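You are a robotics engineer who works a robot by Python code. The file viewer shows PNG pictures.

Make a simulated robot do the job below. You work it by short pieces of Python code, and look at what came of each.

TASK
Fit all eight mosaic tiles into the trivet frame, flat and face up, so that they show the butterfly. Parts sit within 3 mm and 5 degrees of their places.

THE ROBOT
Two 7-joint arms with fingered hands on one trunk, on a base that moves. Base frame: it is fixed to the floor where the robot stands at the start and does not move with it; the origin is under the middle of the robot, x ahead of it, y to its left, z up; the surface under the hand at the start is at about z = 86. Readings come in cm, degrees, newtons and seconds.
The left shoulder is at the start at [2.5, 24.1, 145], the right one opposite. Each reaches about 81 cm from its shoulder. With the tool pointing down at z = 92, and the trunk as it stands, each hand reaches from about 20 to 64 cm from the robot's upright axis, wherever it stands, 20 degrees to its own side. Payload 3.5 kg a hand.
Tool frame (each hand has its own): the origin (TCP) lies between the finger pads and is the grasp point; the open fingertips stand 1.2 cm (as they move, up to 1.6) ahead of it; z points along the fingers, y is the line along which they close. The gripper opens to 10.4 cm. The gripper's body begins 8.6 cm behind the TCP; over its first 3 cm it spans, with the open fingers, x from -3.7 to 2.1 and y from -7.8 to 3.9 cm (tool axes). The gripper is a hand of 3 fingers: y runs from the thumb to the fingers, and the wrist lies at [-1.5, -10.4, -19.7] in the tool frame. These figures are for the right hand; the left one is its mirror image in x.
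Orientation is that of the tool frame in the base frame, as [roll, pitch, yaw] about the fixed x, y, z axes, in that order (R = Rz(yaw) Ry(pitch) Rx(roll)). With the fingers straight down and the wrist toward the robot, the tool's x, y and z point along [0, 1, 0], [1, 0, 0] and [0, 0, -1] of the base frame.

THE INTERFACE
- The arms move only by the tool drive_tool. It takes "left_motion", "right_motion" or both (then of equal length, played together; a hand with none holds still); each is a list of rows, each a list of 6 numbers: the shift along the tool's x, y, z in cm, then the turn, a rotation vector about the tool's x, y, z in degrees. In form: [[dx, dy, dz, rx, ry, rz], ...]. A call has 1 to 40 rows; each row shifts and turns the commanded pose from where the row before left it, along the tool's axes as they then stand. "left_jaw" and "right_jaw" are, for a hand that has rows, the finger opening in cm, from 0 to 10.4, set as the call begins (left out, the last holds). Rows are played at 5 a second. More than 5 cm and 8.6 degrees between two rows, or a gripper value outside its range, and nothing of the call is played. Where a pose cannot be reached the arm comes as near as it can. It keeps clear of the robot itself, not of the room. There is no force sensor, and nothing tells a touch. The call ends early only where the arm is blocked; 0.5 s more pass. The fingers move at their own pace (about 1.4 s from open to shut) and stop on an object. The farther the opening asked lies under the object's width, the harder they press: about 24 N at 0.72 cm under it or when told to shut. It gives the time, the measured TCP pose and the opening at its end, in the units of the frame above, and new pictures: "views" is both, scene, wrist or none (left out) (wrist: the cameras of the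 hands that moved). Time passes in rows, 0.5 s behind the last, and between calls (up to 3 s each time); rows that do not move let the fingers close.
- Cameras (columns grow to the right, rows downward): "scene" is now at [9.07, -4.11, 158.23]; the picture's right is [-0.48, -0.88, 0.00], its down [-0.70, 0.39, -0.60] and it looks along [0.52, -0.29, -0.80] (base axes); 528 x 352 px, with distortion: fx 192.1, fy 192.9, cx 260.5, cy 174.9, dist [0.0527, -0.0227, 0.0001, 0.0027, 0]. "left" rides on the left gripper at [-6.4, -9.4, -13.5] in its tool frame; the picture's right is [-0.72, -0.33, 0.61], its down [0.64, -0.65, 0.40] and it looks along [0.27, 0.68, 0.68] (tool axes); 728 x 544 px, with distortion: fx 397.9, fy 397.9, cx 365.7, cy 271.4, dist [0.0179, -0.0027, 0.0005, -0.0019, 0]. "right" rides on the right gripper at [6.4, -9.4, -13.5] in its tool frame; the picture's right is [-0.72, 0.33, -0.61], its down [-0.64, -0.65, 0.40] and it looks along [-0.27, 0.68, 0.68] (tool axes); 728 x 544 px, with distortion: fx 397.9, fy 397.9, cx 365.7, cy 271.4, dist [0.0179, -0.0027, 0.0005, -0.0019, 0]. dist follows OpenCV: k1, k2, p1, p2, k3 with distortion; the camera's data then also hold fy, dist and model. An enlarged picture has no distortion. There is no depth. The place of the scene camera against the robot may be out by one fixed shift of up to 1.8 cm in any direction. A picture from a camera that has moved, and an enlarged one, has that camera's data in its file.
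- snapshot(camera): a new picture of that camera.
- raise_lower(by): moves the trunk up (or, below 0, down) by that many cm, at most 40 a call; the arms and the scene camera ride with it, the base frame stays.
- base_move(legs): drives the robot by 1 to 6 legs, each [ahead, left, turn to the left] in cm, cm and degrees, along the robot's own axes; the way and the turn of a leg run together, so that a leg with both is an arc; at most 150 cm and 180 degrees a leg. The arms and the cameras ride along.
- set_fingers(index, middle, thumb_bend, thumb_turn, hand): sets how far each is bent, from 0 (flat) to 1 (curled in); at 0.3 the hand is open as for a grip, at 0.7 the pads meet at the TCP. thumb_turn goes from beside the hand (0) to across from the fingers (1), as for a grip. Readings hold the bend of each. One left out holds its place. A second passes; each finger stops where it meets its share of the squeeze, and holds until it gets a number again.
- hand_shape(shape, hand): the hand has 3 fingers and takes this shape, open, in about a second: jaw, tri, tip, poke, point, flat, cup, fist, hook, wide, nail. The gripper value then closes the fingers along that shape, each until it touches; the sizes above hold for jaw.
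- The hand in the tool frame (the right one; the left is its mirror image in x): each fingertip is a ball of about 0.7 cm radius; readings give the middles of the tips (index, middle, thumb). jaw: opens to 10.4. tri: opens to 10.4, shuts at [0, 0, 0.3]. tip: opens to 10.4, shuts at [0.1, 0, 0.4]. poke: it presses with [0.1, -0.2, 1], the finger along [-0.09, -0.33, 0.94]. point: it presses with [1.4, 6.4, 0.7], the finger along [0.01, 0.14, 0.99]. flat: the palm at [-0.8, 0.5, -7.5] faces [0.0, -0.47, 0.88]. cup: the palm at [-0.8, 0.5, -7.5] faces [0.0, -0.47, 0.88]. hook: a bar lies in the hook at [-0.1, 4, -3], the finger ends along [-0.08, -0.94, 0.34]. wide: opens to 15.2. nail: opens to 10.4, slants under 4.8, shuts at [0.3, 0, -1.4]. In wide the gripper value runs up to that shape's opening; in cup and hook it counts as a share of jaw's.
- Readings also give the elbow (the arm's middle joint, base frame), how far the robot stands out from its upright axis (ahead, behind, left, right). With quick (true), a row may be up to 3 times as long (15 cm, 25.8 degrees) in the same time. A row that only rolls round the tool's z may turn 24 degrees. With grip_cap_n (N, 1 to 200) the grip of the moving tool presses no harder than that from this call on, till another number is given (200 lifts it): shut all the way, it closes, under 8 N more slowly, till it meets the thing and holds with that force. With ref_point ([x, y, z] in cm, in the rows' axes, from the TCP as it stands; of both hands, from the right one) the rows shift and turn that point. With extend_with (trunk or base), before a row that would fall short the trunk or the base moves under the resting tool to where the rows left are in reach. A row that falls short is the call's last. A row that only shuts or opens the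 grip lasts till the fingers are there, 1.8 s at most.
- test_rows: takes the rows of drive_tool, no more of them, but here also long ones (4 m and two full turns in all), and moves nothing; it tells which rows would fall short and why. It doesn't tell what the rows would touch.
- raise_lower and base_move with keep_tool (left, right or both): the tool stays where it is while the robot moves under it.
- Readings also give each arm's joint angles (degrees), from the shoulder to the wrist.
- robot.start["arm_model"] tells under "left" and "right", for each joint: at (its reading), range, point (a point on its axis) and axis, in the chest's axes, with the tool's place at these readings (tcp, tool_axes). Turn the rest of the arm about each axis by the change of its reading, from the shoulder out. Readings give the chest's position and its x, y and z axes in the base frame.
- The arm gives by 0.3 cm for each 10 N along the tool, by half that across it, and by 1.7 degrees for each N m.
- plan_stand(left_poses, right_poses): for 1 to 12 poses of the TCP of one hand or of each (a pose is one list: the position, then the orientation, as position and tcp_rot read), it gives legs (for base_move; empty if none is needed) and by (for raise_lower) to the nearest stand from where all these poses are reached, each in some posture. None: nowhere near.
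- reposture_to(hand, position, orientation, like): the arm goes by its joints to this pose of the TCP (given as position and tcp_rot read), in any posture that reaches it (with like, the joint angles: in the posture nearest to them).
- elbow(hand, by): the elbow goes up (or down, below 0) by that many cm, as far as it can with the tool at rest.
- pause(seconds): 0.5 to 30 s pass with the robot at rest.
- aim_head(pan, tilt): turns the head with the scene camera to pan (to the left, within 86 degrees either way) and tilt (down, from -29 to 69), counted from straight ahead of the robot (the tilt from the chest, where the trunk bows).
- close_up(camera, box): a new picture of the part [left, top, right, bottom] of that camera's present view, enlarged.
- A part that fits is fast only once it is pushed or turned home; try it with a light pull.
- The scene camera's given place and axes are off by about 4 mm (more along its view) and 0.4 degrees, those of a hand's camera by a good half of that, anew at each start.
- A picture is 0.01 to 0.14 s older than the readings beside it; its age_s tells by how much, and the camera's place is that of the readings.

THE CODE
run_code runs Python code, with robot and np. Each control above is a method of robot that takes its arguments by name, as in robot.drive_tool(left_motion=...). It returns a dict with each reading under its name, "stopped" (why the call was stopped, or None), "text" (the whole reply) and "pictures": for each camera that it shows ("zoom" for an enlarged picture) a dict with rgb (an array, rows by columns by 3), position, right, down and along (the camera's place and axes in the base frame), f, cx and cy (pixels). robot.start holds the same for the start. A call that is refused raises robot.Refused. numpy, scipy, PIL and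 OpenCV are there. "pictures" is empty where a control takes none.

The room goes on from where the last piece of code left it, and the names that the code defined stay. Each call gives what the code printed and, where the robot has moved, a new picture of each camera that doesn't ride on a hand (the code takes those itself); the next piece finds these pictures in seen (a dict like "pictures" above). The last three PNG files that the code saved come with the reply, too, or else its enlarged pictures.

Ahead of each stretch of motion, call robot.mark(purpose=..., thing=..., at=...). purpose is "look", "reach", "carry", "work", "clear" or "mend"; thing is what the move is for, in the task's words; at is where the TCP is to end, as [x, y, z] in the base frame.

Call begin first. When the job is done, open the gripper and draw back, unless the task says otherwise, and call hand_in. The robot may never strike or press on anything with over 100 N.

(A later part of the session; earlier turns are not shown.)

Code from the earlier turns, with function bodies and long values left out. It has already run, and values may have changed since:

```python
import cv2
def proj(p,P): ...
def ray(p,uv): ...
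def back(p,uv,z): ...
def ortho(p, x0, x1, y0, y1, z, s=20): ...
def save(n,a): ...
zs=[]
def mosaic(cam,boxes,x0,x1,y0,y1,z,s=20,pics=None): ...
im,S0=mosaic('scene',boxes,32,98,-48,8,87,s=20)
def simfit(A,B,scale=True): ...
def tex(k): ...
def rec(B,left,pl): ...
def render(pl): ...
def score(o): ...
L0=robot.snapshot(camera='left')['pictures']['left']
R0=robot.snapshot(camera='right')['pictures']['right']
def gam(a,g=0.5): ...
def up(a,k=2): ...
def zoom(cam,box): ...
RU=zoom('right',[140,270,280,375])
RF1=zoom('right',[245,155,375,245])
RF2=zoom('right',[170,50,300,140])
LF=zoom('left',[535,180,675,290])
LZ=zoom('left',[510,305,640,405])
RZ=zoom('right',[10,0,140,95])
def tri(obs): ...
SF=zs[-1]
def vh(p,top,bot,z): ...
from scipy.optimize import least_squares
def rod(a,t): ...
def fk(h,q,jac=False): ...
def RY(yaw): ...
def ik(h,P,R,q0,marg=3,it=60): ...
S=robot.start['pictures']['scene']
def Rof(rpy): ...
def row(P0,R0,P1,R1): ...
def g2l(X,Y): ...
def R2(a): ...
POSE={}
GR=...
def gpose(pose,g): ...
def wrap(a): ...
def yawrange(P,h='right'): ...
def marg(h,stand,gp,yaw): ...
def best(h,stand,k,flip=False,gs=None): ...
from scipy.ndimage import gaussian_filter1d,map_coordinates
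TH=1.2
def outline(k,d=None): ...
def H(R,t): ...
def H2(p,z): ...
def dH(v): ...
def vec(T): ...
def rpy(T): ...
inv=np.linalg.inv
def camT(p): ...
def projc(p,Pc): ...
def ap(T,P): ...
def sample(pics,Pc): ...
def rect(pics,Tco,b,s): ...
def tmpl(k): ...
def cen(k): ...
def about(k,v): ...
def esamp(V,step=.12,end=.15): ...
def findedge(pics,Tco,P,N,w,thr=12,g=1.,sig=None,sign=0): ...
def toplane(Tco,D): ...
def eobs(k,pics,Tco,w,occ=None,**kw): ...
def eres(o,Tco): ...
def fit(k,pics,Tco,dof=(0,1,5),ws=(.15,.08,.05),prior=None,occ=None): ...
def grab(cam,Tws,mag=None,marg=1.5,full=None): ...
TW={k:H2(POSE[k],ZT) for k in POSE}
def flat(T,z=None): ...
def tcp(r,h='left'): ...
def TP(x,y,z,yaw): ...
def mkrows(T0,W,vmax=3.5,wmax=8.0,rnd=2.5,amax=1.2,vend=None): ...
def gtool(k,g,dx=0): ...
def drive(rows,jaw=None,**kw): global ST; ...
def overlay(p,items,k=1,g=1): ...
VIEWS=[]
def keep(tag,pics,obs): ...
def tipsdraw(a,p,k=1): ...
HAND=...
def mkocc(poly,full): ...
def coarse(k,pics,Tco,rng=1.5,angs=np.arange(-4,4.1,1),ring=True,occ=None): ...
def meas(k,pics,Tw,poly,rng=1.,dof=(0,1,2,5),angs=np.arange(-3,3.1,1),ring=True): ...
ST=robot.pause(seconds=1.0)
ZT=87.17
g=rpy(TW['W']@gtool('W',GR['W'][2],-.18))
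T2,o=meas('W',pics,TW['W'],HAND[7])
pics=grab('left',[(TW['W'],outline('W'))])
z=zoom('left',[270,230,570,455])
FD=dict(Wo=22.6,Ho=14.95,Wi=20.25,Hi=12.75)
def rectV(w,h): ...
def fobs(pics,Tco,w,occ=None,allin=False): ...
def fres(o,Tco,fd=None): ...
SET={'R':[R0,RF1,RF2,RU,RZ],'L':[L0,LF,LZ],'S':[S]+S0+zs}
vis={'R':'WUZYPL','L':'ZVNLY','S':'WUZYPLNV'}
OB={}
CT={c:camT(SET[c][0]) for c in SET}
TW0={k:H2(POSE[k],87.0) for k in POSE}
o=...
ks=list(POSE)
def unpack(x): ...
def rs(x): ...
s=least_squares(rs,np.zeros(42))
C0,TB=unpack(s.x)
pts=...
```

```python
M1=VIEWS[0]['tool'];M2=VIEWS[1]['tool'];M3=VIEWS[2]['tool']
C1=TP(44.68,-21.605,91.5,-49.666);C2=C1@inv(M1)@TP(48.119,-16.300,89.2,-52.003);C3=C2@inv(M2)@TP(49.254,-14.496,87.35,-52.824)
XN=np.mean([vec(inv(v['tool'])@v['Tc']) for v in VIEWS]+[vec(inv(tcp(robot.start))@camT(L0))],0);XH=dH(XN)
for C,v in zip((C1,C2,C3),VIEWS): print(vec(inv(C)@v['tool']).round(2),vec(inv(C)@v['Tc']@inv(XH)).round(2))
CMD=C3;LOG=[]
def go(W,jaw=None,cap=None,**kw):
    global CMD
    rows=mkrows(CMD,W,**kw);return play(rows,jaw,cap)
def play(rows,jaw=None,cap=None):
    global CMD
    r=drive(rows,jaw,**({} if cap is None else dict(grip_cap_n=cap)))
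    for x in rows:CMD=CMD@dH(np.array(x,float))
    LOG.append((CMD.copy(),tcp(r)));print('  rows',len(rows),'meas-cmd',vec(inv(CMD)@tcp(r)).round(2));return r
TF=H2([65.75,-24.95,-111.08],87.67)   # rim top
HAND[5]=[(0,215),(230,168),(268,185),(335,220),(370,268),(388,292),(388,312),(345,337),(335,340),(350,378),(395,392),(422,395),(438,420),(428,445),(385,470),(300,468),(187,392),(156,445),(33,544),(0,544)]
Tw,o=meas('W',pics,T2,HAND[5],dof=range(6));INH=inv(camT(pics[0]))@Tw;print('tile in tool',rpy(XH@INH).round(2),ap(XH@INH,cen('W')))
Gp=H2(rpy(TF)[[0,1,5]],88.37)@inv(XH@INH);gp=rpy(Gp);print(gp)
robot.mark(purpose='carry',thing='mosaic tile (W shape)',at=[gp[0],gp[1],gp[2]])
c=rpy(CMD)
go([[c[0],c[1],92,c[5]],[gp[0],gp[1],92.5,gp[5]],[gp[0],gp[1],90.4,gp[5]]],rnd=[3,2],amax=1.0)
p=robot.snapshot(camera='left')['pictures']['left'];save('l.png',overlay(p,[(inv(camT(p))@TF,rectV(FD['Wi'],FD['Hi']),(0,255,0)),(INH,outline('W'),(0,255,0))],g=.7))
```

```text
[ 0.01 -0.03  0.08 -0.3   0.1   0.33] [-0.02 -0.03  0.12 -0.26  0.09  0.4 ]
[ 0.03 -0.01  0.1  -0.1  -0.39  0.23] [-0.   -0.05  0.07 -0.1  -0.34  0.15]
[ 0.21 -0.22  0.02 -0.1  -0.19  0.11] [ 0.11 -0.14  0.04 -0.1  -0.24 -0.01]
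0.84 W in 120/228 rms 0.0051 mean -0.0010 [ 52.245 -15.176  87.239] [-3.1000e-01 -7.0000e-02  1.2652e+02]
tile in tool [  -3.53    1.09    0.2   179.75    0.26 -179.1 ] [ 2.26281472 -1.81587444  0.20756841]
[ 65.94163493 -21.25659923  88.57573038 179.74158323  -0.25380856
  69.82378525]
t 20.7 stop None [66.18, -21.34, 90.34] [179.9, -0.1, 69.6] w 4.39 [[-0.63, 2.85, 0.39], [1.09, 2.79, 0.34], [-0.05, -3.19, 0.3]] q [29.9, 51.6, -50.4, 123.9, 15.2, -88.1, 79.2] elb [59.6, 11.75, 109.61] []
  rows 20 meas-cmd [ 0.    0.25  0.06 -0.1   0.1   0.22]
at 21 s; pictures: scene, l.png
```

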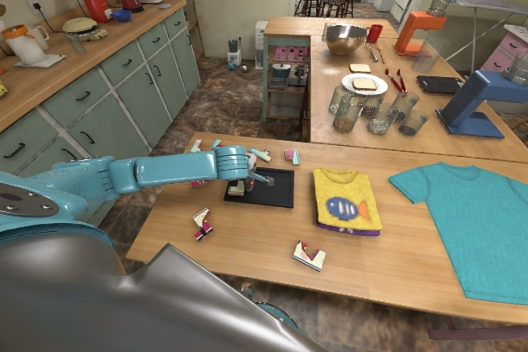

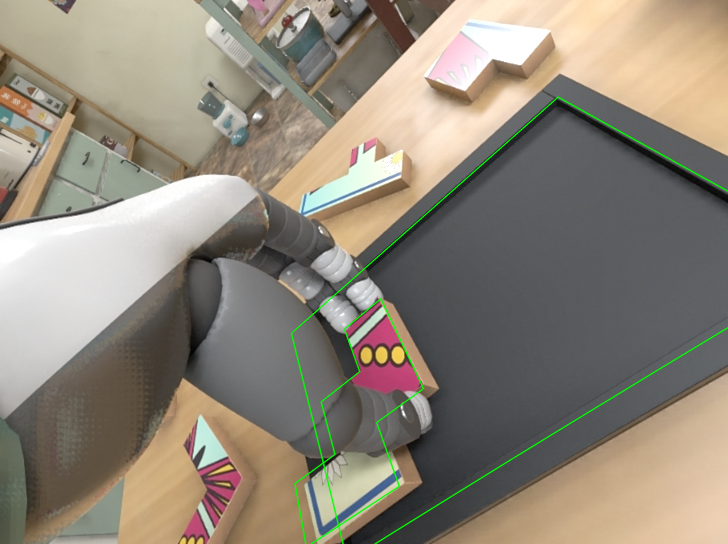

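```python
FV=lambda:rectV(FD['Wo'],FD['Ho'])
pics=grab('left',[(camT(p)@INH,outline('W')),(TF,FV())],marg=.8);Tc=camT(pics[0]);occ=mkocc(HAND[5],pics[0]);print(len(pics))
best_=None
for tilt in(0,-3,-6,3,6):
    T=inv(XH)@dH([0,0,.3,0,tilt,0])@dH([0,0,-.3,0,0,0])@XH@INH
    T,o=fit('W',pics,T,dof=range(6),ws=(.3,.15,.08,.05,.05),occ=occ);print(tilt,o['stat'],rpy(XH@T).round(2),ap(XH@T,cen('W')).round(2))
    n=(abs(eres(o,T))<.025).sum()
    if best_ is None or n>best_[0]:best_=(n,T)
INH1=best_[1]
z=zoom('left',[250,260,630,544]);save('z.png',up(overlay(z,[(INH1,outline('W'),(0,255,0))],g=.6),1))
z2=zoom('left',[310,265,430,355]);save('z2.png',tipsdraw(gam(z2['rgb'],.7),z2))
```

```text
7
0 W in 93/228 rms 0.0029 mean 0.0004 [ -3.27   1.65   0.67 178.2    0.87 178.16] [ 2.38 -1.53  0.67]
-3 W in 107/228 rms 0.0077 mean 0.0029 [ -3.23   1.72   0.71 179.64   1.46 178.38] [ 2.44 -1.44  0.84]
-6 W in 96/228 rms 0.0039 mean -0.0003 [  -3.26    1.69    0.58 -179.9     3.29  179.05] [ 2.43 -1.4   0.92]
3 W in 93/228 rms 0.0029 mean 0.0004 [ -3.27   1.65   0.67 178.2    0.87 178.16] [ 2.38 -1.53  0.67]
6 W in 93/228 rms 0.0029 mean 0.0004 [ -3.27   1.65   0.67 178.2    0.87 178.16] [ 2.38 -1.53  0.67]
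at 21 s; pictures: z.png, z2.png
```

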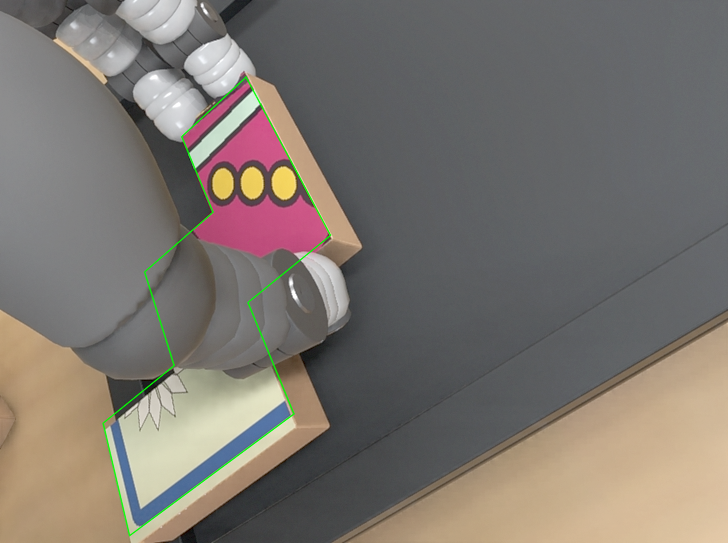

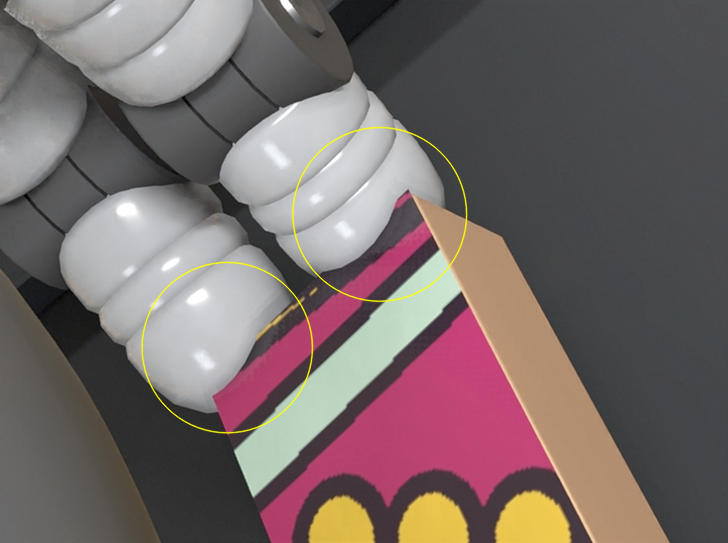

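```python
def findedge(pics,Tco,P,N,w,thr=12,g=1.,sig=None,sign=0):
    fmax=max(p['f'] for p in pics);pxs=np.linalg.norm(ap(Tco,P.mean(0)))/fmax
    ds=min(pxs/2,.01);sig=sig or pxs*.9;n=int((w+4*sig)/ds);ss=np.arange(-n,n+1)*ds;Tn=np.c_[-N[:,1],N[:,0]]
    Q=P[:,None,None]+ss[None,:,None,None]*N[:,None,None]+np.linspace(-.05,.05,5)[None,None,:,None]*Tn[:,None,None]
    C,ok=sample(pics,ap(Tco,Q));C0_=C.mean(2);C=(255*(C/255)**g).mean(2);ok=ok.all((1,2))
    D=gaussian_filter1d(C,sig/ds,axis=1,order=1)*(sig/ds)*2.5
    G=np.linalg.norm(D,axis=2)/1.7 if sign==0 else sign*D.mean(2)
    pk=(G>=np.roll(G,1,1))&(G>=np.roll(G,-1,1))&(abs(ss)<=w)
    if sign==0:
        blue=(C0_[...,2]>C0_[...,0]*1.35+15)&(C0_[...,2]>C0_[...,1]*1.15);m=max(int(2.5*sig/ds),1)
        pk&=~(np.roll(blue,m,1)|np.roll(blue,-m,1))
    j=np.argmax(G*pk*np.exp(-.5*(ss/w)**2),1);r_=np.arange(len(P));j=np.clip(j,1,len(ss)-2)
    a,b,c=G[r_,j-1],G[r_,j],G[r_,j+1];off=ss[j]+ds*np.clip(.5*(a-c)/np.minimum(a-2*b+c,-1e-9),-1,1)
    ok&=(b>thr)&pk[r_,j]
    return off,ok,b
RNG=np.random.default_rng(0)
def fit6(k,pics,T0_,occ,n=8,sp=(.1,.1,.2,2,2,1)):
    out=[]
    for i in range(n):
        T=T0_@about(k,RNG.normal(size=6)*sp*(i>0))
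        T,o=fit(k,pics,T,dof=range(6),ws=(.3,.15,.08,.05,.04),occ=occ);out.append((np.exp(-.5*(eres(o,T)/.012)**2).sum(),T,o))
    out.sort(key=lambda x:-x[0]);print([round(x[0]) for x in out],out[0][2]['stat'],'edges',np.bincount(out[0][2]['I']));return out[0][1:]
INH1,o=fit6('W',pics,INH1,occ);print(rpy(XH@INH1).round(2),ap(XH@INH1,cen('W')).round(2))
def dots(a,p,o,T,res,k=1):
    uv=(projc(p,o['D'])+.5)*k-.5
    for q,e in zip(uv,res(o,T)): cv2.circle(a,tuple(np.round(q*16).astype(int)),20,(0,255,0) if abs(e)<.02 else (255,0,0),-1,cv2.LINE_AA,4)
    return a
save('z.png',dots(gam(z['rgb'],.7).copy(),z,o,INH1,eres))
def fitF(pics,T,occ,dof=range(6),ws=(.4,.2,.1,.05),pri=(.01,.01,.05,.1,.1,.01)):
    T00=T
    for w in ws:
        o=fobs(pics,T,w,occ)
        def mk(x):
            v=np.zeros(6);v[list(dof)]=x;return T@dH(v)
        s=least_squares(lambda x:np.r_[fres(o,mk(x)),vec(inv(T00)@mk(x))*pri],np.zeros(len(dof)),loss='cauchy',f_scale=w/5);T=mk(s.x)
    e=fres(o,T);print('F',[(int(i),int((o['I']==i).sum()),round(float(np.median(e[o['I']==i])),3),round(float(e[o['I']==i].std()),3)) for i in np.unique(o['I'])]);return T,o
FD.update(Wo=22.4,Ho=14.85,Wi=20.2,Hi=12.65)
Tf,of=fitF(pics,inv(Tc)@TF,occ,dof=(0,1,5));print(rpy(Tc@Tf))
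I,ok=rect(pics,Tf,[-13,13,-9.5,9.5],45);save('r.png',gam(np.clip(I,0,255).astype(np.uint8),.55))
```

```text
[109, 109, 109, 109, 109, 109, 109, 109] W in 118/228 rms 0.0051 mean -0.0008 edges [36  3  4 30  0 16  4  0  8 17]
[-3.5400e+00  1.2400e+00 -1.5000e-01 -1.7968e+02  4.4700e+00  1.7933e+02] [ 2.16 -1.83  0.31]
F [(1, 60, 0.005, 0.002), (2, 95, 0.003, 0.002), (3, 2, 0.015, 0.031), (5, 60, -0.023, 0.004), (6, 75, -0.042, 0.015), (7, 1, -0.001, 0.0)]
[  65.94047856  -24.95906694   87.67          0.            0.
 -111.17220017]
at 21 s; pictures: z.png, r.png
```

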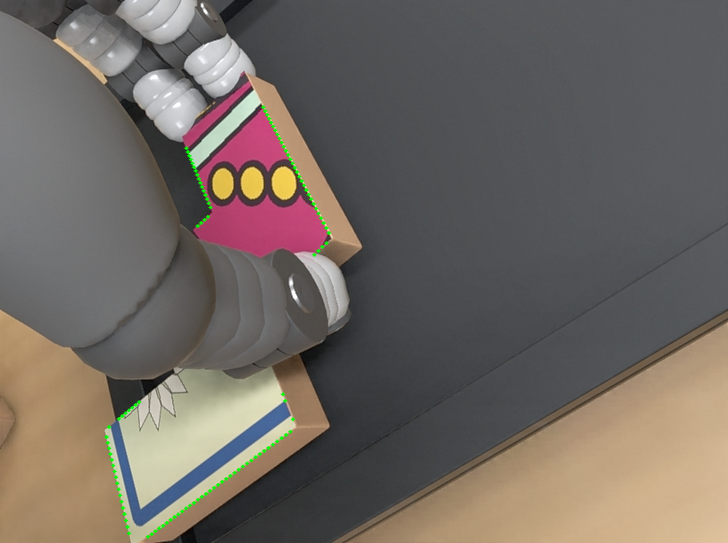

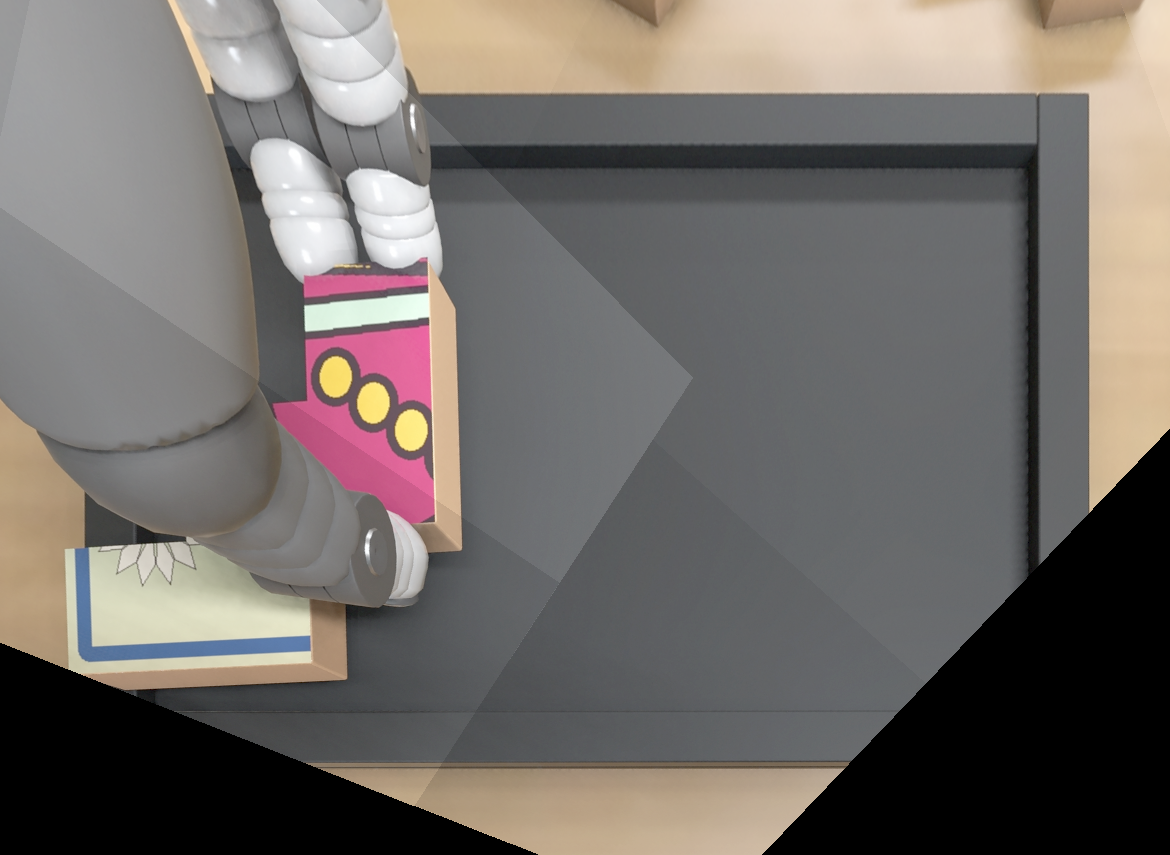

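```python
def strip(pics,T,b,s=200,g=.5):
    I,ok=rect(pics,T,b,s);return gam(np.clip(I,0,255).astype(np.uint8),g)
zz=[zoom('left',b) for b in([420,440,560,544],[500,60,640,165],[290,420,430,525])]
a=strip(pics+zz,Tf,[-4,-2,-8,-5.7]);b=strip(pics+zz,Tf,[9,11.6,5.5,7.8]);c=strip(pics+zz,Tf,[-11.7,-9.2,-3,-.7])
save('r.png',np.hstack([a,b,c]))
pr=a.astype(float).mean((1,2));print([(round(-5.7-(i+.5)/200,3),int(v)) for i,v in enumerate(pr) if 95<i<140 and i%2==0 or 320<i<400 and i%2==0])
save('z.png',gam(zz[1]['rgb'],.5))
```

```text
[(-6.183, 87), (-6.192, 87), (-6.203, 86), (-6.213, 86), (-6.223, 86), (-6.232, 86), (-6.242, 85), (-6.253, 85), (-6.263, 85), (-6.272, 85), (-6.283, 84), (-6.293, 83), (-6.303, 82), (-6.312, 75), (-6.322, 74), (-6.333, 81), (-6.343, 89), (-6.353, 91), (-6.362, 91), (-6.373, 91), (-6.383, 91), (-6.393, 91), (-7.312, 95), (-7.322, 95), (-7.333, 95), (-7.343, 95), (-7.353, 95), (-7.363, 95), (-7.373, 95), (-7.383, 95), (-7.393, 98), (-7.402, 99), (-7.412, 98), (-7.423, 97), (-7.433, 92), (-7.442, 86), (-7.453, 107), (-7.463, 118), (-7.473, 117), (-7.482, 117), (-7.492, 117), (-7.503, 117), (-7.513, 117), (-7.522, 118), (-7.533, 119), (-7.543, 83), (-7.553, 80), (-7.562, 90), (-7.572, 106), (-7.583, 117), (-7.593, 121), (-7.603, 144), (-7.613, 143), (-7.623, 143), (-7.633, 143), (-7.643, 144), (-7.652, 145), (-7.662, 145), (-7.673, 145), (-7.683, 146), (-7.692, 146)]
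at 21 s; pictures: r.png, z.png
```

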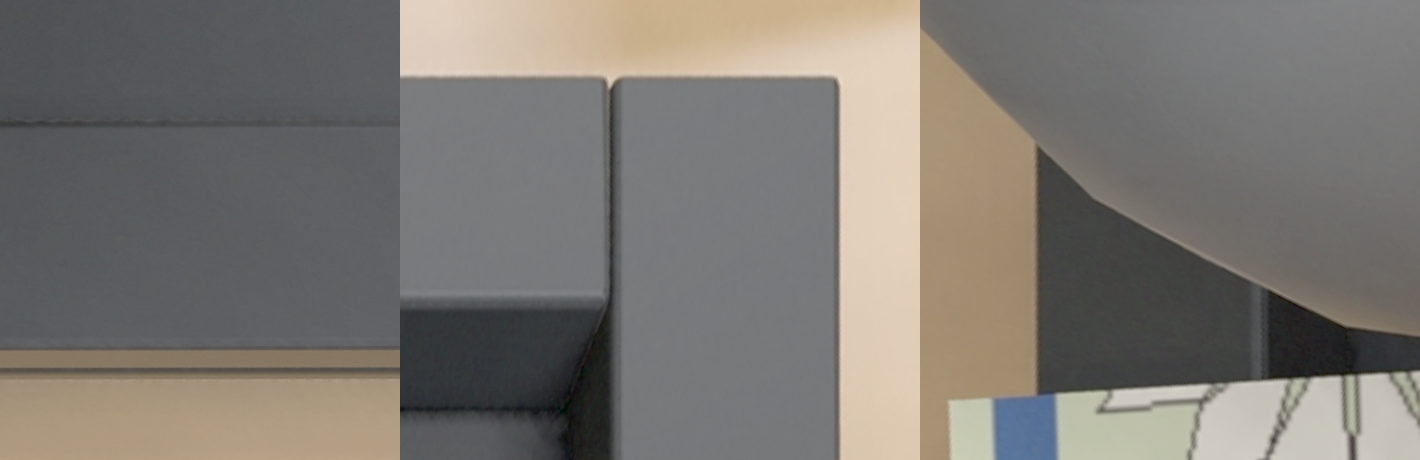

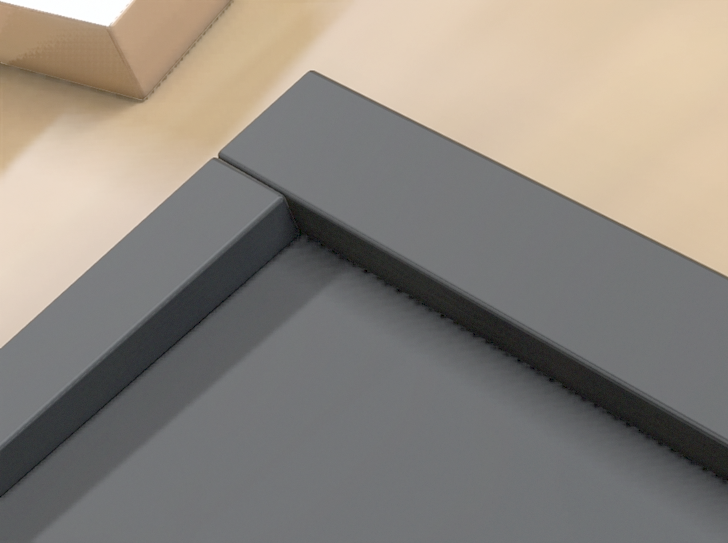

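```python
FD.update(Wo=22.36,Ho=14.87,Wi=20.12,Hi=12.62);RB=.05
def fbias(Tco,P,N,inner):
    o_=inv(Tco)[:3,3];nf=N*np.where(inner,-1,1)[:,None];s=((o_[:2]-P)*nf).sum(1)/o_[2];th=np.arctan(abs(s))
    b=np.where(s>0,.8*RB*s,RB*(1-np.cos(th)-np.sin(th))/np.cos(th));return b*np.where(inner,-1,1),s
def fobs(pics,Tco,w,occ=None,use=range(8)):
    out=[]
    for inner,V in((False,rectV(FD['Wo'],FD['Ho'])),(True,rectV(FD['Wi'],FD['Hi']))):
        P,N,I=esamp(V,step=.15,end=.3);b,s=fbias(Tco,P,N,np.full(len(P),inner));P=P+b[:,None]*N
        for i in range(4):
            m=I==i;sm=s[m].mean()
            if i+4*inner not in use:continue
            if inner and sm<.12:
                if w>.06 or sm>-.03:continue
                off,ok,_=findedge(pics,Tco,P[m]+.012*N[m],N[m],w,thr=2.5,g=.5,sign=1)   # far side of the thin dark line
            elif inner: off,ok,_=findedge(pics,Tco,P[m],N[m],w,thr=3,g=.5,sign=1)
            elif sm>-.03:
                if w>.06 or sm<.1:continue
                off,ok,_=findedge(pics,Tco,P[m],N[m],w,thr=5,g=.5,sign=1)
            else: off,ok,_=findedge(pics,Tco,P[m],N[m],w,thr=15,sign=1)
            if occ is not None: ok&=~occ(ap(Tco,P[m]))
            D=ap(Tco,P[m]+off[:,None]*N[m]);out.append(((D/D[:,2:])[ok],N[m][ok],I[m][ok]+4*inner,b[m][ok]))
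    return dict(k='F',D=np.vstack([x[0] for x in out]),N=np.vstack([x[1] for x in out]),I=np.concatenate([x[2] for x in out]),b=np.concatenate([x[3] for x in out]))
def fres(o,Tco,fd=None):
    fd=fd or FD;hw=np.array([fd['Ho'],fd['Wo'],fd['Ho'],fd['Wo'],fd['Hi'],fd['Wi'],fd['Hi'],fd['Wi']])/2
    return (toplane(Tco,o['D'])*o['N']).sum(1)-hw[o['I']]-o['b']
def hull_occ(k,Tco,occ0,grow=.12):
    "also hide what a tile (top at its z=0) covers"
    V=outline(k,-grow);polys=[]
    top=ap(Tco,V);bot=ap(Tco,np.c_[V,np.full(len(V),-TH)]);f=lambda P:P[...,:2]/P[...,2:]
    M=np.zeros((1400,1800),np.uint8);g=lambda P:np.round(f(P)*800+[900,700]).astype(np.int32)
    cv2.fillPoly(M,[g(top)],1)
    for i in range(len(V)):
        j=(i+1)%len(V);cv2.fillPoly(M,[g(np.array([top[i],top[j],bot[j],bot[i]]))],1)
    def occ(Pc):
        u=g(Pc);r_=M[np.clip(u[...,1],0,1399),np.clip(u[...,0],0,1799)]>0
        return r_|occ0(Pc) if occ0 else r_
    return occ
pics=pics+zz;occF=hull_occ('W',INH1,occ)
Tf,of=fitF(pics,Tf,occF,dof=range(6),ws=(.15,.08,.05,.04),pri=np.array([.01,.01,.02,.05,.05,.01]));print(rpy(Tc@Tf).round(3))
Tf3,of=fitF(pics,inv(Tc)@flat(Tc@Tf),occF,dof=(0,1,2,5),ws=(.08,.05,.04),pri=np.array([.01,.01,.02,.05,.05,.01]));print(rpy(Tc@Tf3).round(3))
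for k in 'YPV':
    TB[k][2,3]=ZT;TB[k][0,3]+=.35
pics+=grab('left',[(TB[k],outline(k)) for k in 'YPV'],full=pics[0],marg=.8)[1:]
obs=[of]
for k in 'YPV':
    T,o=meas(k,pics,TB[k],HAND[5],rng=.8,dof=(0,1,5));obs.append(o);TW[k]=T
keep('Wplace0',pics,obs);Tf0=Tf
print('tile in frame',rpy(inv(Tf)@INH1).round(3))
```

```text
F [(0, 76, 0.001, 0.008), (1, 59, -0.001, 0.001), (2, 95, 0.004, 0.004), (4, 2, 0.007, 0.02), (5, 60, 0.002, 0.004), (6, 86, -0.012, 0.013)]
[ 6.57970e+01 -2.48530e+01  8.78610e+01 -1.29000e-01  1.80000e-02
 -1.11179e+02]
F [(0, 75, -0.001, 0.009), (1, 59, -0.001, 0.001), (2, 94, 0.003, 0.008), (4, 2, -0.0, 0.019), (5, 60, 0.001, 0.003), (6, 86, -0.004, 0.016)]
[  65.79   -24.858   87.845    0.       0.    -111.097]
0.91 Y in 192/232 rms 0.0061 mean -0.0025 [ 80.29  -28.692  87.17 ] [  0.     0.   -52.16]
0.74 P in 164/194 rms 0.0075 mean -0.0047 [ 76.174 -40.025  87.17 ] [  0.     0.   168.94]
0.95 V in 159/236 rms 0.0071 mean 0.0001 [74.354 -6.405 87.17 ] [   0.      0.   -170.86]
tile in frame [ 0.183  0.519  2.608  0.463 -4.358  1.345]
at 21 s; pictures: 126_zoom.png, 127_zoom.png, 128_zoom.png
```

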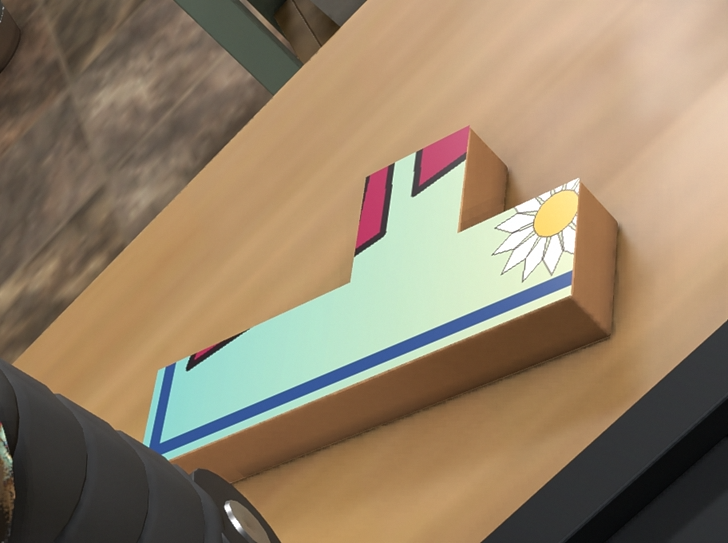

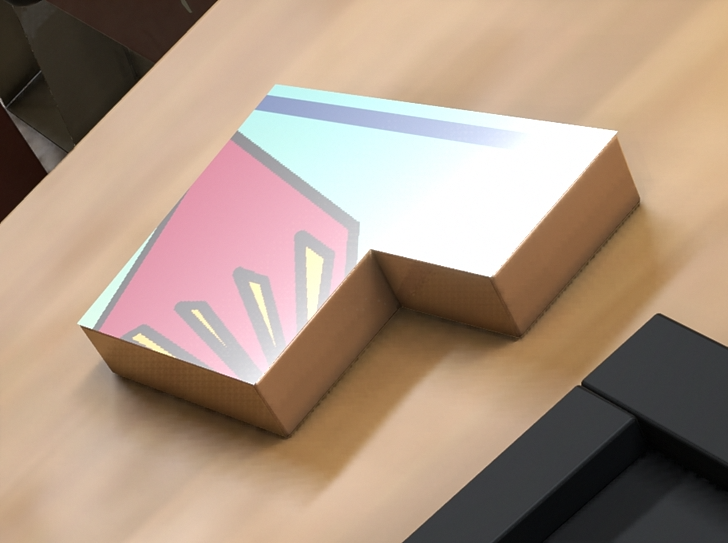

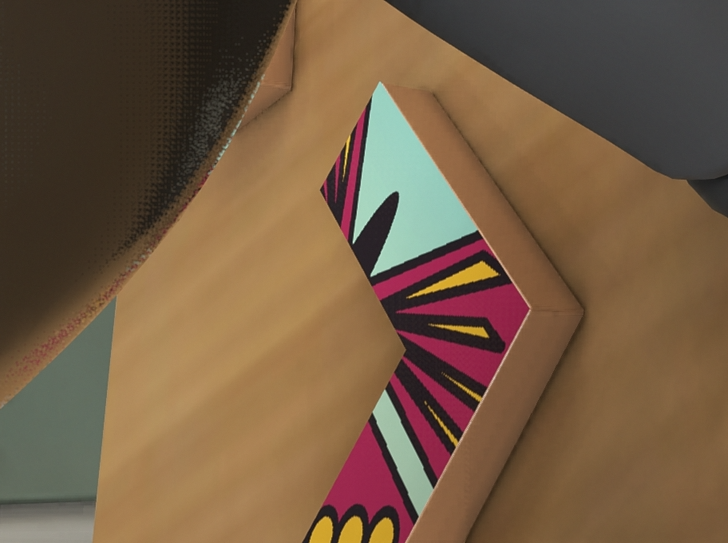

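```python
HAND[5]=[(0,215),(230,170),(268,187),(335,222),(368,268),(386,292),(386,310),(345,335),(335,340),(350,378),(395,392),(422,395),(436,420),(426,443),(385,462),(335,462),(298,447),(187,386),(154,443),(30,544),(0,544)]
occ=mkocc(HAND[5],pics[0]);occF=hull_occ('W',INH1,occ,grow=.06)
Tf=inv(Tc)@H2([65.94,-24.92,-111.15],87.67)
Tf,of=fitF(pics,Tf,occF,dof=(0,1,5),ws=(.12,.08),pri=np.array([.01,.01,.02,.05,.05,.01]));print(rpy(Tc@Tf).round(3))
Tf,of=fitF(pics,Tf,occF,dof=range(6),ws=(.05,.04),pri=np.array([.01,.01,.02,.05,.05,.01]));print(rpy(Tc@Tf).round(3))
VIEWS[-1]['obs'][0]=of
save('l.png',dots(up(gam(pics[0]['rgb'],.6),2).copy(),pics[0],of,Tf,fres,2))
TFB=H2([65.55,-24.95,-111.08],87.5)
for c in SET:
    T,o=fitF(SET[c],inv(C0[c])@TFB,None,dof=(0,1,5),ws=(.2,.1,.07));OB[c,'F']=o;print(c,rpy(C0[c]@T).round(2))
```

```text
F [(1, 60, 0.006, 0.001), (2, 96, 0.005, 0.007), (3, 8, 0.009, 0.001), (5, 60, -0.005, 0.003), (6, 87, -0.012, 0.018), (7, 2, -0.024, 0.0)]
[  65.935  -25.      87.67     0.       0.    -111.101]
F [(0, 78, 0.004, 0.001), (1, 60, 0.002, 0.001), (2, 96, 0.003, 0.018), (3, 8, -0.001, 0.002), (4, 104, -0.002, 0.001), (5, 60, -0.003, 0.003), (6, 87, -0.006, 0.011), (7, 3, -0.005, 0.001)]
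[ 6.59290e+01 -2.49740e+01  8.76870e+01 -7.40000e-02 -1.80000e-01
 -1.11129e+02]
F [(2, 101, 0.009, 0.012), (3, 96, 0.009, 0.006), (6, 102, -0.021, 0.016), (7, 81, -0.01, 0.004)]
R [  65.59  -24.92   87.5     0.      0.   -111.  ]
F [(2, 139, 0.017, 0.019), (3, 20, -0.001, 0.02), (6, 127, -0.02, 0.018)]
L [  65.58  -24.9    87.5     0.      0.   -110.86]
F [(1, 96, -0.0, 0.007), (2, 146, 0.011, 0.009), (3, 9, 0.069, 0.004), (5, 81, 0.002, 0.005), (6, 131, -0.015, 0.01), (7, 29, 0.075, 0.017)]
S [  65.55  -24.96   87.5     0.      0.   -110.98]
at 21 s; pictures: l.png
```

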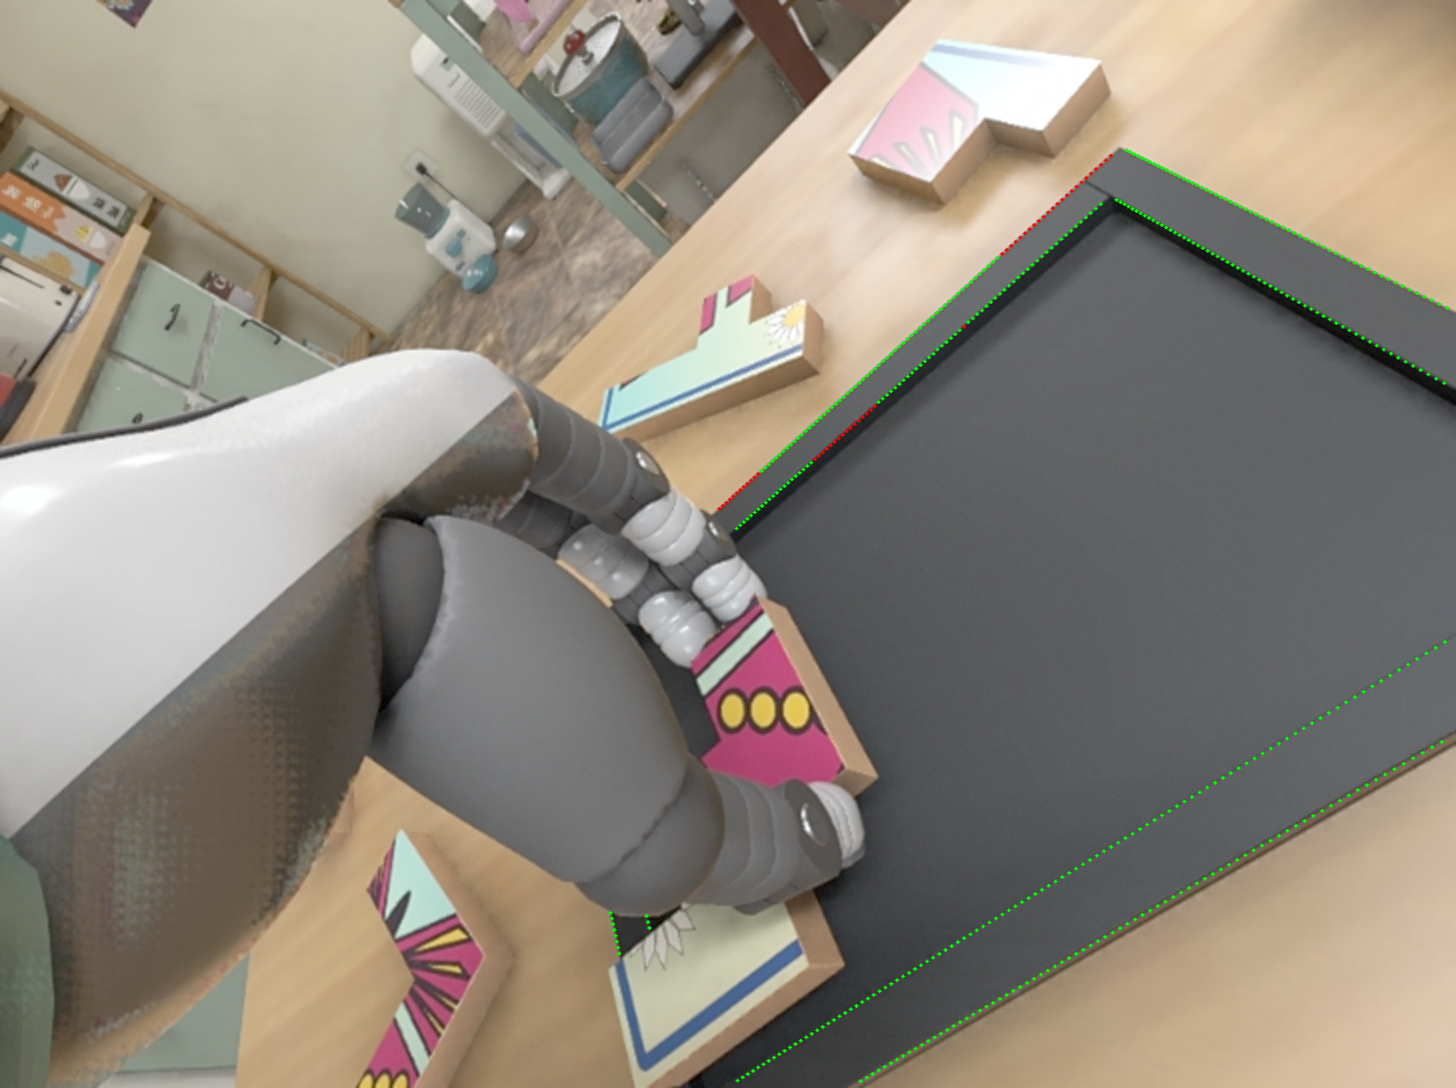

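```python
def fstat(o,T,fd=None):
    e=fres(o,T,fd);return [(int(i),int((o['I']==i).sum()),round(float(np.median(e[o['I']==i])),3),round(float(e[o['I']==i].std()),3)) for i in np.unique(o['I'])]
def f_(x): return Tf@dH(x[:6]),dict(Wo=20+2*x[6]+2*x[7],Ho=12.5+2*x[6]+2*x[7],Wi=20+2*x[6],Hi=12.5+2*x[6])
for it in range(2):
    s=least_squares(lambda x:fres(of,*f_(x)),np.r_[np.zeros(6),.06,1.12],loss='soft_l1',f_scale=.01);T,fd=f_(s.x)
    print(rpy(Tc@T).round(3),fd,fstat(of,T,fd));Tf=T;of=fobs(pics,Tf,.05,occF)
print('tile in frame',rpy(inv(Tf)@INH1).round(3))
for o in VIEWS[-1]['obs'][1:]:
    k=o['k'];s=least_squares(lambda x:eres(o,inv(Tc)@TW[k]@about(k,x)),np.zeros(6),loss='soft_l1',f_scale=.01);T=TW[k]@about(k,s.x);print(k,ap(T,cen(k)).round(2),(T[:3,2]).round(4))
print((Tc@Tf)[:3,2].round(4))
```

```text
[ 6.59220e+01 -2.49930e+01  8.76800e+01  4.90000e-02  1.00000e-03
 -1.11067e+02] {'Wo': np.float64(22.368010329862337), 'Ho': np.float64(14.868010329862337), 'Wi': np.float64(20.104392884387), 'Hi': np.float64(12.604392884387)} [(0, 78, 0.0, 0.001), (1, 60, -0.001, 0.001), (2, 96, 0.002, 0.009), (3, 8, -0.003, 0.001), (4, 104, -0.0, 0.001), (5, 60, 0.001, 0.003), (6, 87, -0.004, 0.017), (7, 3, 0.009, 0.001)]
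[ 6.59190e+01 -2.49960e+01  8.76790e+01  8.10000e-02  2.30000e-02
 -1.11059e+02] {'Wo': np.float64(22.36455645721334), 'Ho': np.float64(14.86455645721334), 'Wi': np.float64(20.099468275116674), 'Hi': np.float64(12.599468275116674)} [(0, 78, -0.0, 0.001), (1, 60, -0.001, 0.001), (2, 96, 0.002, 0.008), (3, 8, 0.001, 0.001), (4, 104, -0.0, 0.001), (5, 60, 0.002, 0.003), (6, 87, -0.004, 0.018), (7, 3, -0.018, 0.015)]
tile in frame [ 0.095  0.362  2.788  0.252 -4.359  1.241]
Y [ 80.29 -28.69  87.17] [-4.0e-04 -2.4e-03  1.0e+00]
P [ 76.2  -40.06  87.13] [-0.0059 -0.0011  1.    ]
V [74.3  -6.44 87.21] [0.001  0.0047 1.    ]
[-1.5e-03  1.0e-04  1.0e+00]
at 21 s; pictures: none, as the robot has not moved
```

```python
FD.update(Wo=22.365,Ho=14.865,Wi=20.10,Hi=12.60);TF=flat(Tc@Tf)
def relrows(D,n,lead=0.):
    "tool-frame change D in n eased rows; with lead, the sideways part and the turn finish early"
    v=vec(D);rows=[];T=np.eye(4)
    for i in range(1,n+1):
        t=i/n;f=t*t*(3-2*t) if n>2 else t;t2=min(1,t/(1-lead));f2=t2*t2*(3-2*t2) if n>2 else t2
        T1=dH(v*[f2,f2,f,f2,f2,f2]);rows.append([float(x) for x in vec(inv(T)@T1)]);T=T1
    return rows
def tgt(k,dx,dy,z,yaw=0): return H(np.eye(3),[dx,dy,z])@about(k,[0,0,0,0,0,yaw])
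def where(k,T):
    e=rpy(T);return np.r_[ap(T,cen(k))-np.r_[cen(k),0],e[3:]]
def need(Tf,Th,Tt): return XH@Tf@Tt@inv(Th)@inv(XH)
print(where('W',inv(Tf)@INH1).round(3))
D=need(Tf,INH1,tgt('W',.2,.2,.95));print(vec(D).round(2))
robot.mark(purpose='carry',thing='mosaic tile (W shape)',at=list((CMD@D)[:3,3]))
play(relrows(D,5,.4))
def look(k,Th,Tfc,poly,others=(),n=3):
    "measure the held tile and the frame in the hand camera"
    full=robot.snapshot(camera='left')['pictures']['left'];Tc=camT(full)
    pics=grab('left',[(Tc@Th,outline(k)),(Tc@Tfc,FV())],marg=.6,full=full);occ=mkocc(poly,full)
    Th,oh=fit6(k,pics,Th,occ,n=n);occF=hull_occ(k,Th,occ,grow=.06)
    return pics,Th,oh,occF
def refF(pics,T,occF,ws=(.2,.1,.05,.05),wt=.02):
    T00=T;Tc=camT(pics[0])
    for w in ws:
        o=fobs(pics,T,w,occF)
        def r_(x):
            T1=T@dH(x);n=(Tc@T1)[:3,2];e=fres(o,T1);fs=max(w/8,.008)
            return np.r_[e/(1+(e/fs)**2)**.25,np.degrees(n[:2])*.1,((Tc@T1)[2,3]-TF[2,3])*(.5 if w>.06 else .05),x*.003]
        T=T@dH(least_squares(r_,np.zeros(6)).x)
    print('F',rpy(Tc@T).round(3),fstat(o,T));return T,o
Tfp=inv(XH)@inv(D)@XH@Tf
pics,Th,oh,occF=look('W',INH1,Tfp,HAND[5]);Tf,of=refF(pics,Tfp,occF)
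print('tile',where('W',inv(Tf)@Th).round(3),'in hand change',where('W',inv(INH1)@Th).round(3),'hand error',vec(XH@Tfp@inv(Tf)@inv(XH)).round(3))
a=dots(up(gam(pics[0]['rgb'],.6),2).copy(),pics[0],of,Tf,fres,2);save('l.png',dots(a,pics[0],oh,Th,eres,2))
```

```text
[ 0.179  0.239  2.338  0.252 -4.359  1.241]
[-0.08 -0.08  1.56  0.25  4.36  1.24]
t 22.0 stop None [66.01, -21.28, 88.86] [-179.5, -4.5, 68.4] w 4.36 [[-0.63, 2.85, 0.39], [1.09, 2.79, 0.34], [-0.05, -3.19, 0.3]] q [30.8, 49.0, -53.1, 120.9, 13.0, -90.2, 76.4] elb [59.81, 10.51, 108.76] []
  rows 5 meas-cmd [ 0.09  0.15 -0.02  0.19  0.14  0.17]
[117, 117, 117] W in 127/228 rms 0.0051 mean -0.0011 edges [36  7  4 32  0 17  4  0 13 17]
F [ 6.59010e+01 -2.49650e+01  8.78060e+01  2.50000e-01  3.50000e-02
 -1.11074e+02] [(0, 81, -0.001, 0.002), (1, 62, 0.0, 0.001), (2, 92, 0.005, 0.002), (3, 29, 0.001, 0.003), (4, 106, -0.0, 0.003), (5, 62, -0.002, 0.003), (6, 84, -0.014, 0.002), (7, 4, -0.017, 0.002)]
tile [ 0.05   0.191  0.942 -0.513  0.625 -0.512] in hand change [-0.036  0.026  0.007 -0.298  0.711 -0.571] hand error [ 0.114 -0.034  0.028  0.219 -0.087 -0.045]
at 22 s; pictures: scene, l.png
```

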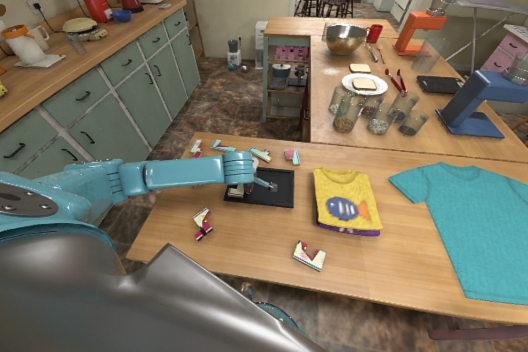

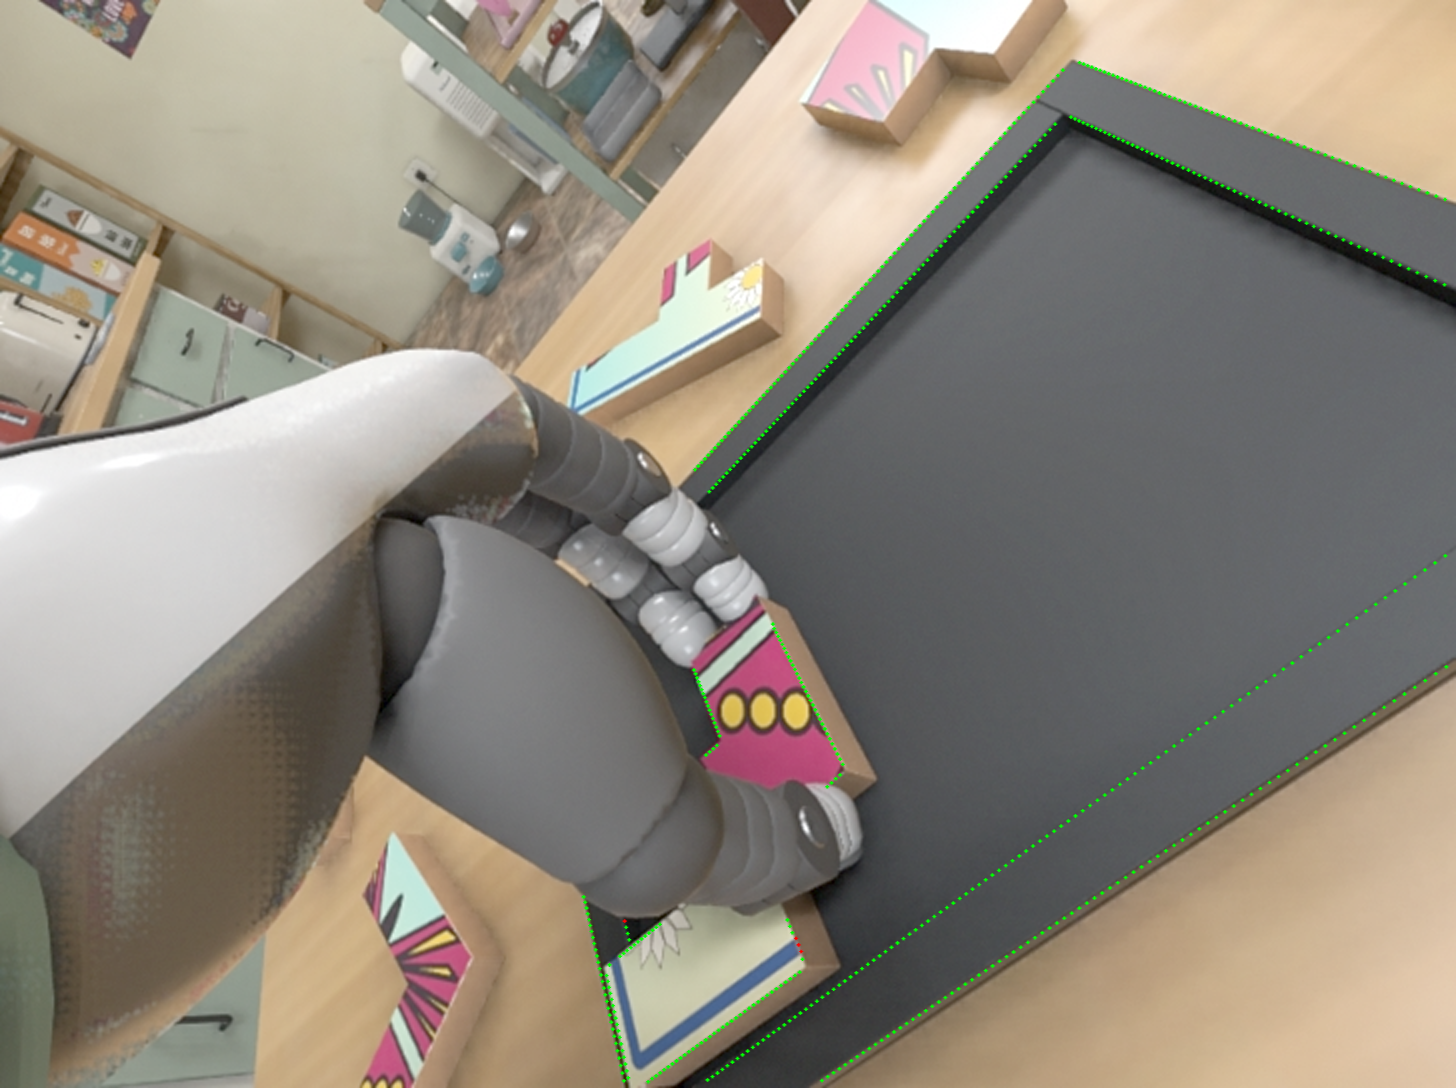

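```python
def step(k,Tt,n=3,lead=0.,poly=None,rot=(1,1,1)):
    global Tf,Th,pics,of,oh,occF
    D=need(Tf,Th,Tt);print('move',vec(D).round(3));Th0=Th
    robot.mark(purpose='carry',thing='mosaic tile (%s shape)'%k,at=[float(x) for x in(CMD@D)[:3,3]])
    play(relrows(D,n,lead));Tfp=inv(XH)@inv(D)@XH@Tf
    pics,Th,oh,occF=look(k,Th,Tfp,poly);Tf,of=refF(pics,Tfp,occF)
    print('tile',where(k,inv(Tf)@Th).round(3),'in hand change',where(k,inv(Th0)@Th).round(3),'hand error',vec(XH@Tfp@inv(Tf)@inv(XH)).round(3))
step('W',tgt('W',-.02,-.03,.72),n=2,poly=HAND[5])
I,ok=rect(pics,Tf,[-12,0,-8,4],70);save('r.png',gam(np.clip(I,0,255).astype(np.uint8),.55))
```

```text
move [ 0.071 -0.201  0.19  -0.477 -0.627 -0.54 ]
t 22.8 stop None [65.69, -21.13, 88.71] [179.9, -3.9, 69.0] w 4.31 [[-0.63, 2.85, 0.39], [1.09, 2.79, 0.34], [-0.05, -3.23, 0.28]] q [30.0, 49.2, -53.2, 121.5, 11.8, -90.0, 77.6] elb [59.49, 10.32, 108.59] []
  rows 2 meas-cmd [ 0.03  0.   -0.05  0.11  0.17  0.11]
[118, 118, 118] W in 127/228 rms 0.0049 mean -0.0012 edges [37  7  3 32  0 16  4  0 13 18]
F [  65.774  -24.821   87.801    0.515    0.163 -110.886] [(1, 62, 0.001, 0.0), (2, 93, 0.004, 0.002), (3, 29, -0.001, 0.012), (5, 63, -0.002, 0.003), (6, 84, -0.005, 0.002), (7, 4, -0.02, 0.002)]
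tile [-0.061  0.052  0.742 -0.433 -0.162 -1.243] in hand change [-9.000e-02  4.700e-02 -1.000e-03 -1.690e-01 -1.550e-01 -1.072e+00] hand error [-0.053  0.029 -0.018  0.252 -0.002  0.189]
at 23 s; pictures: scene, r.png
```

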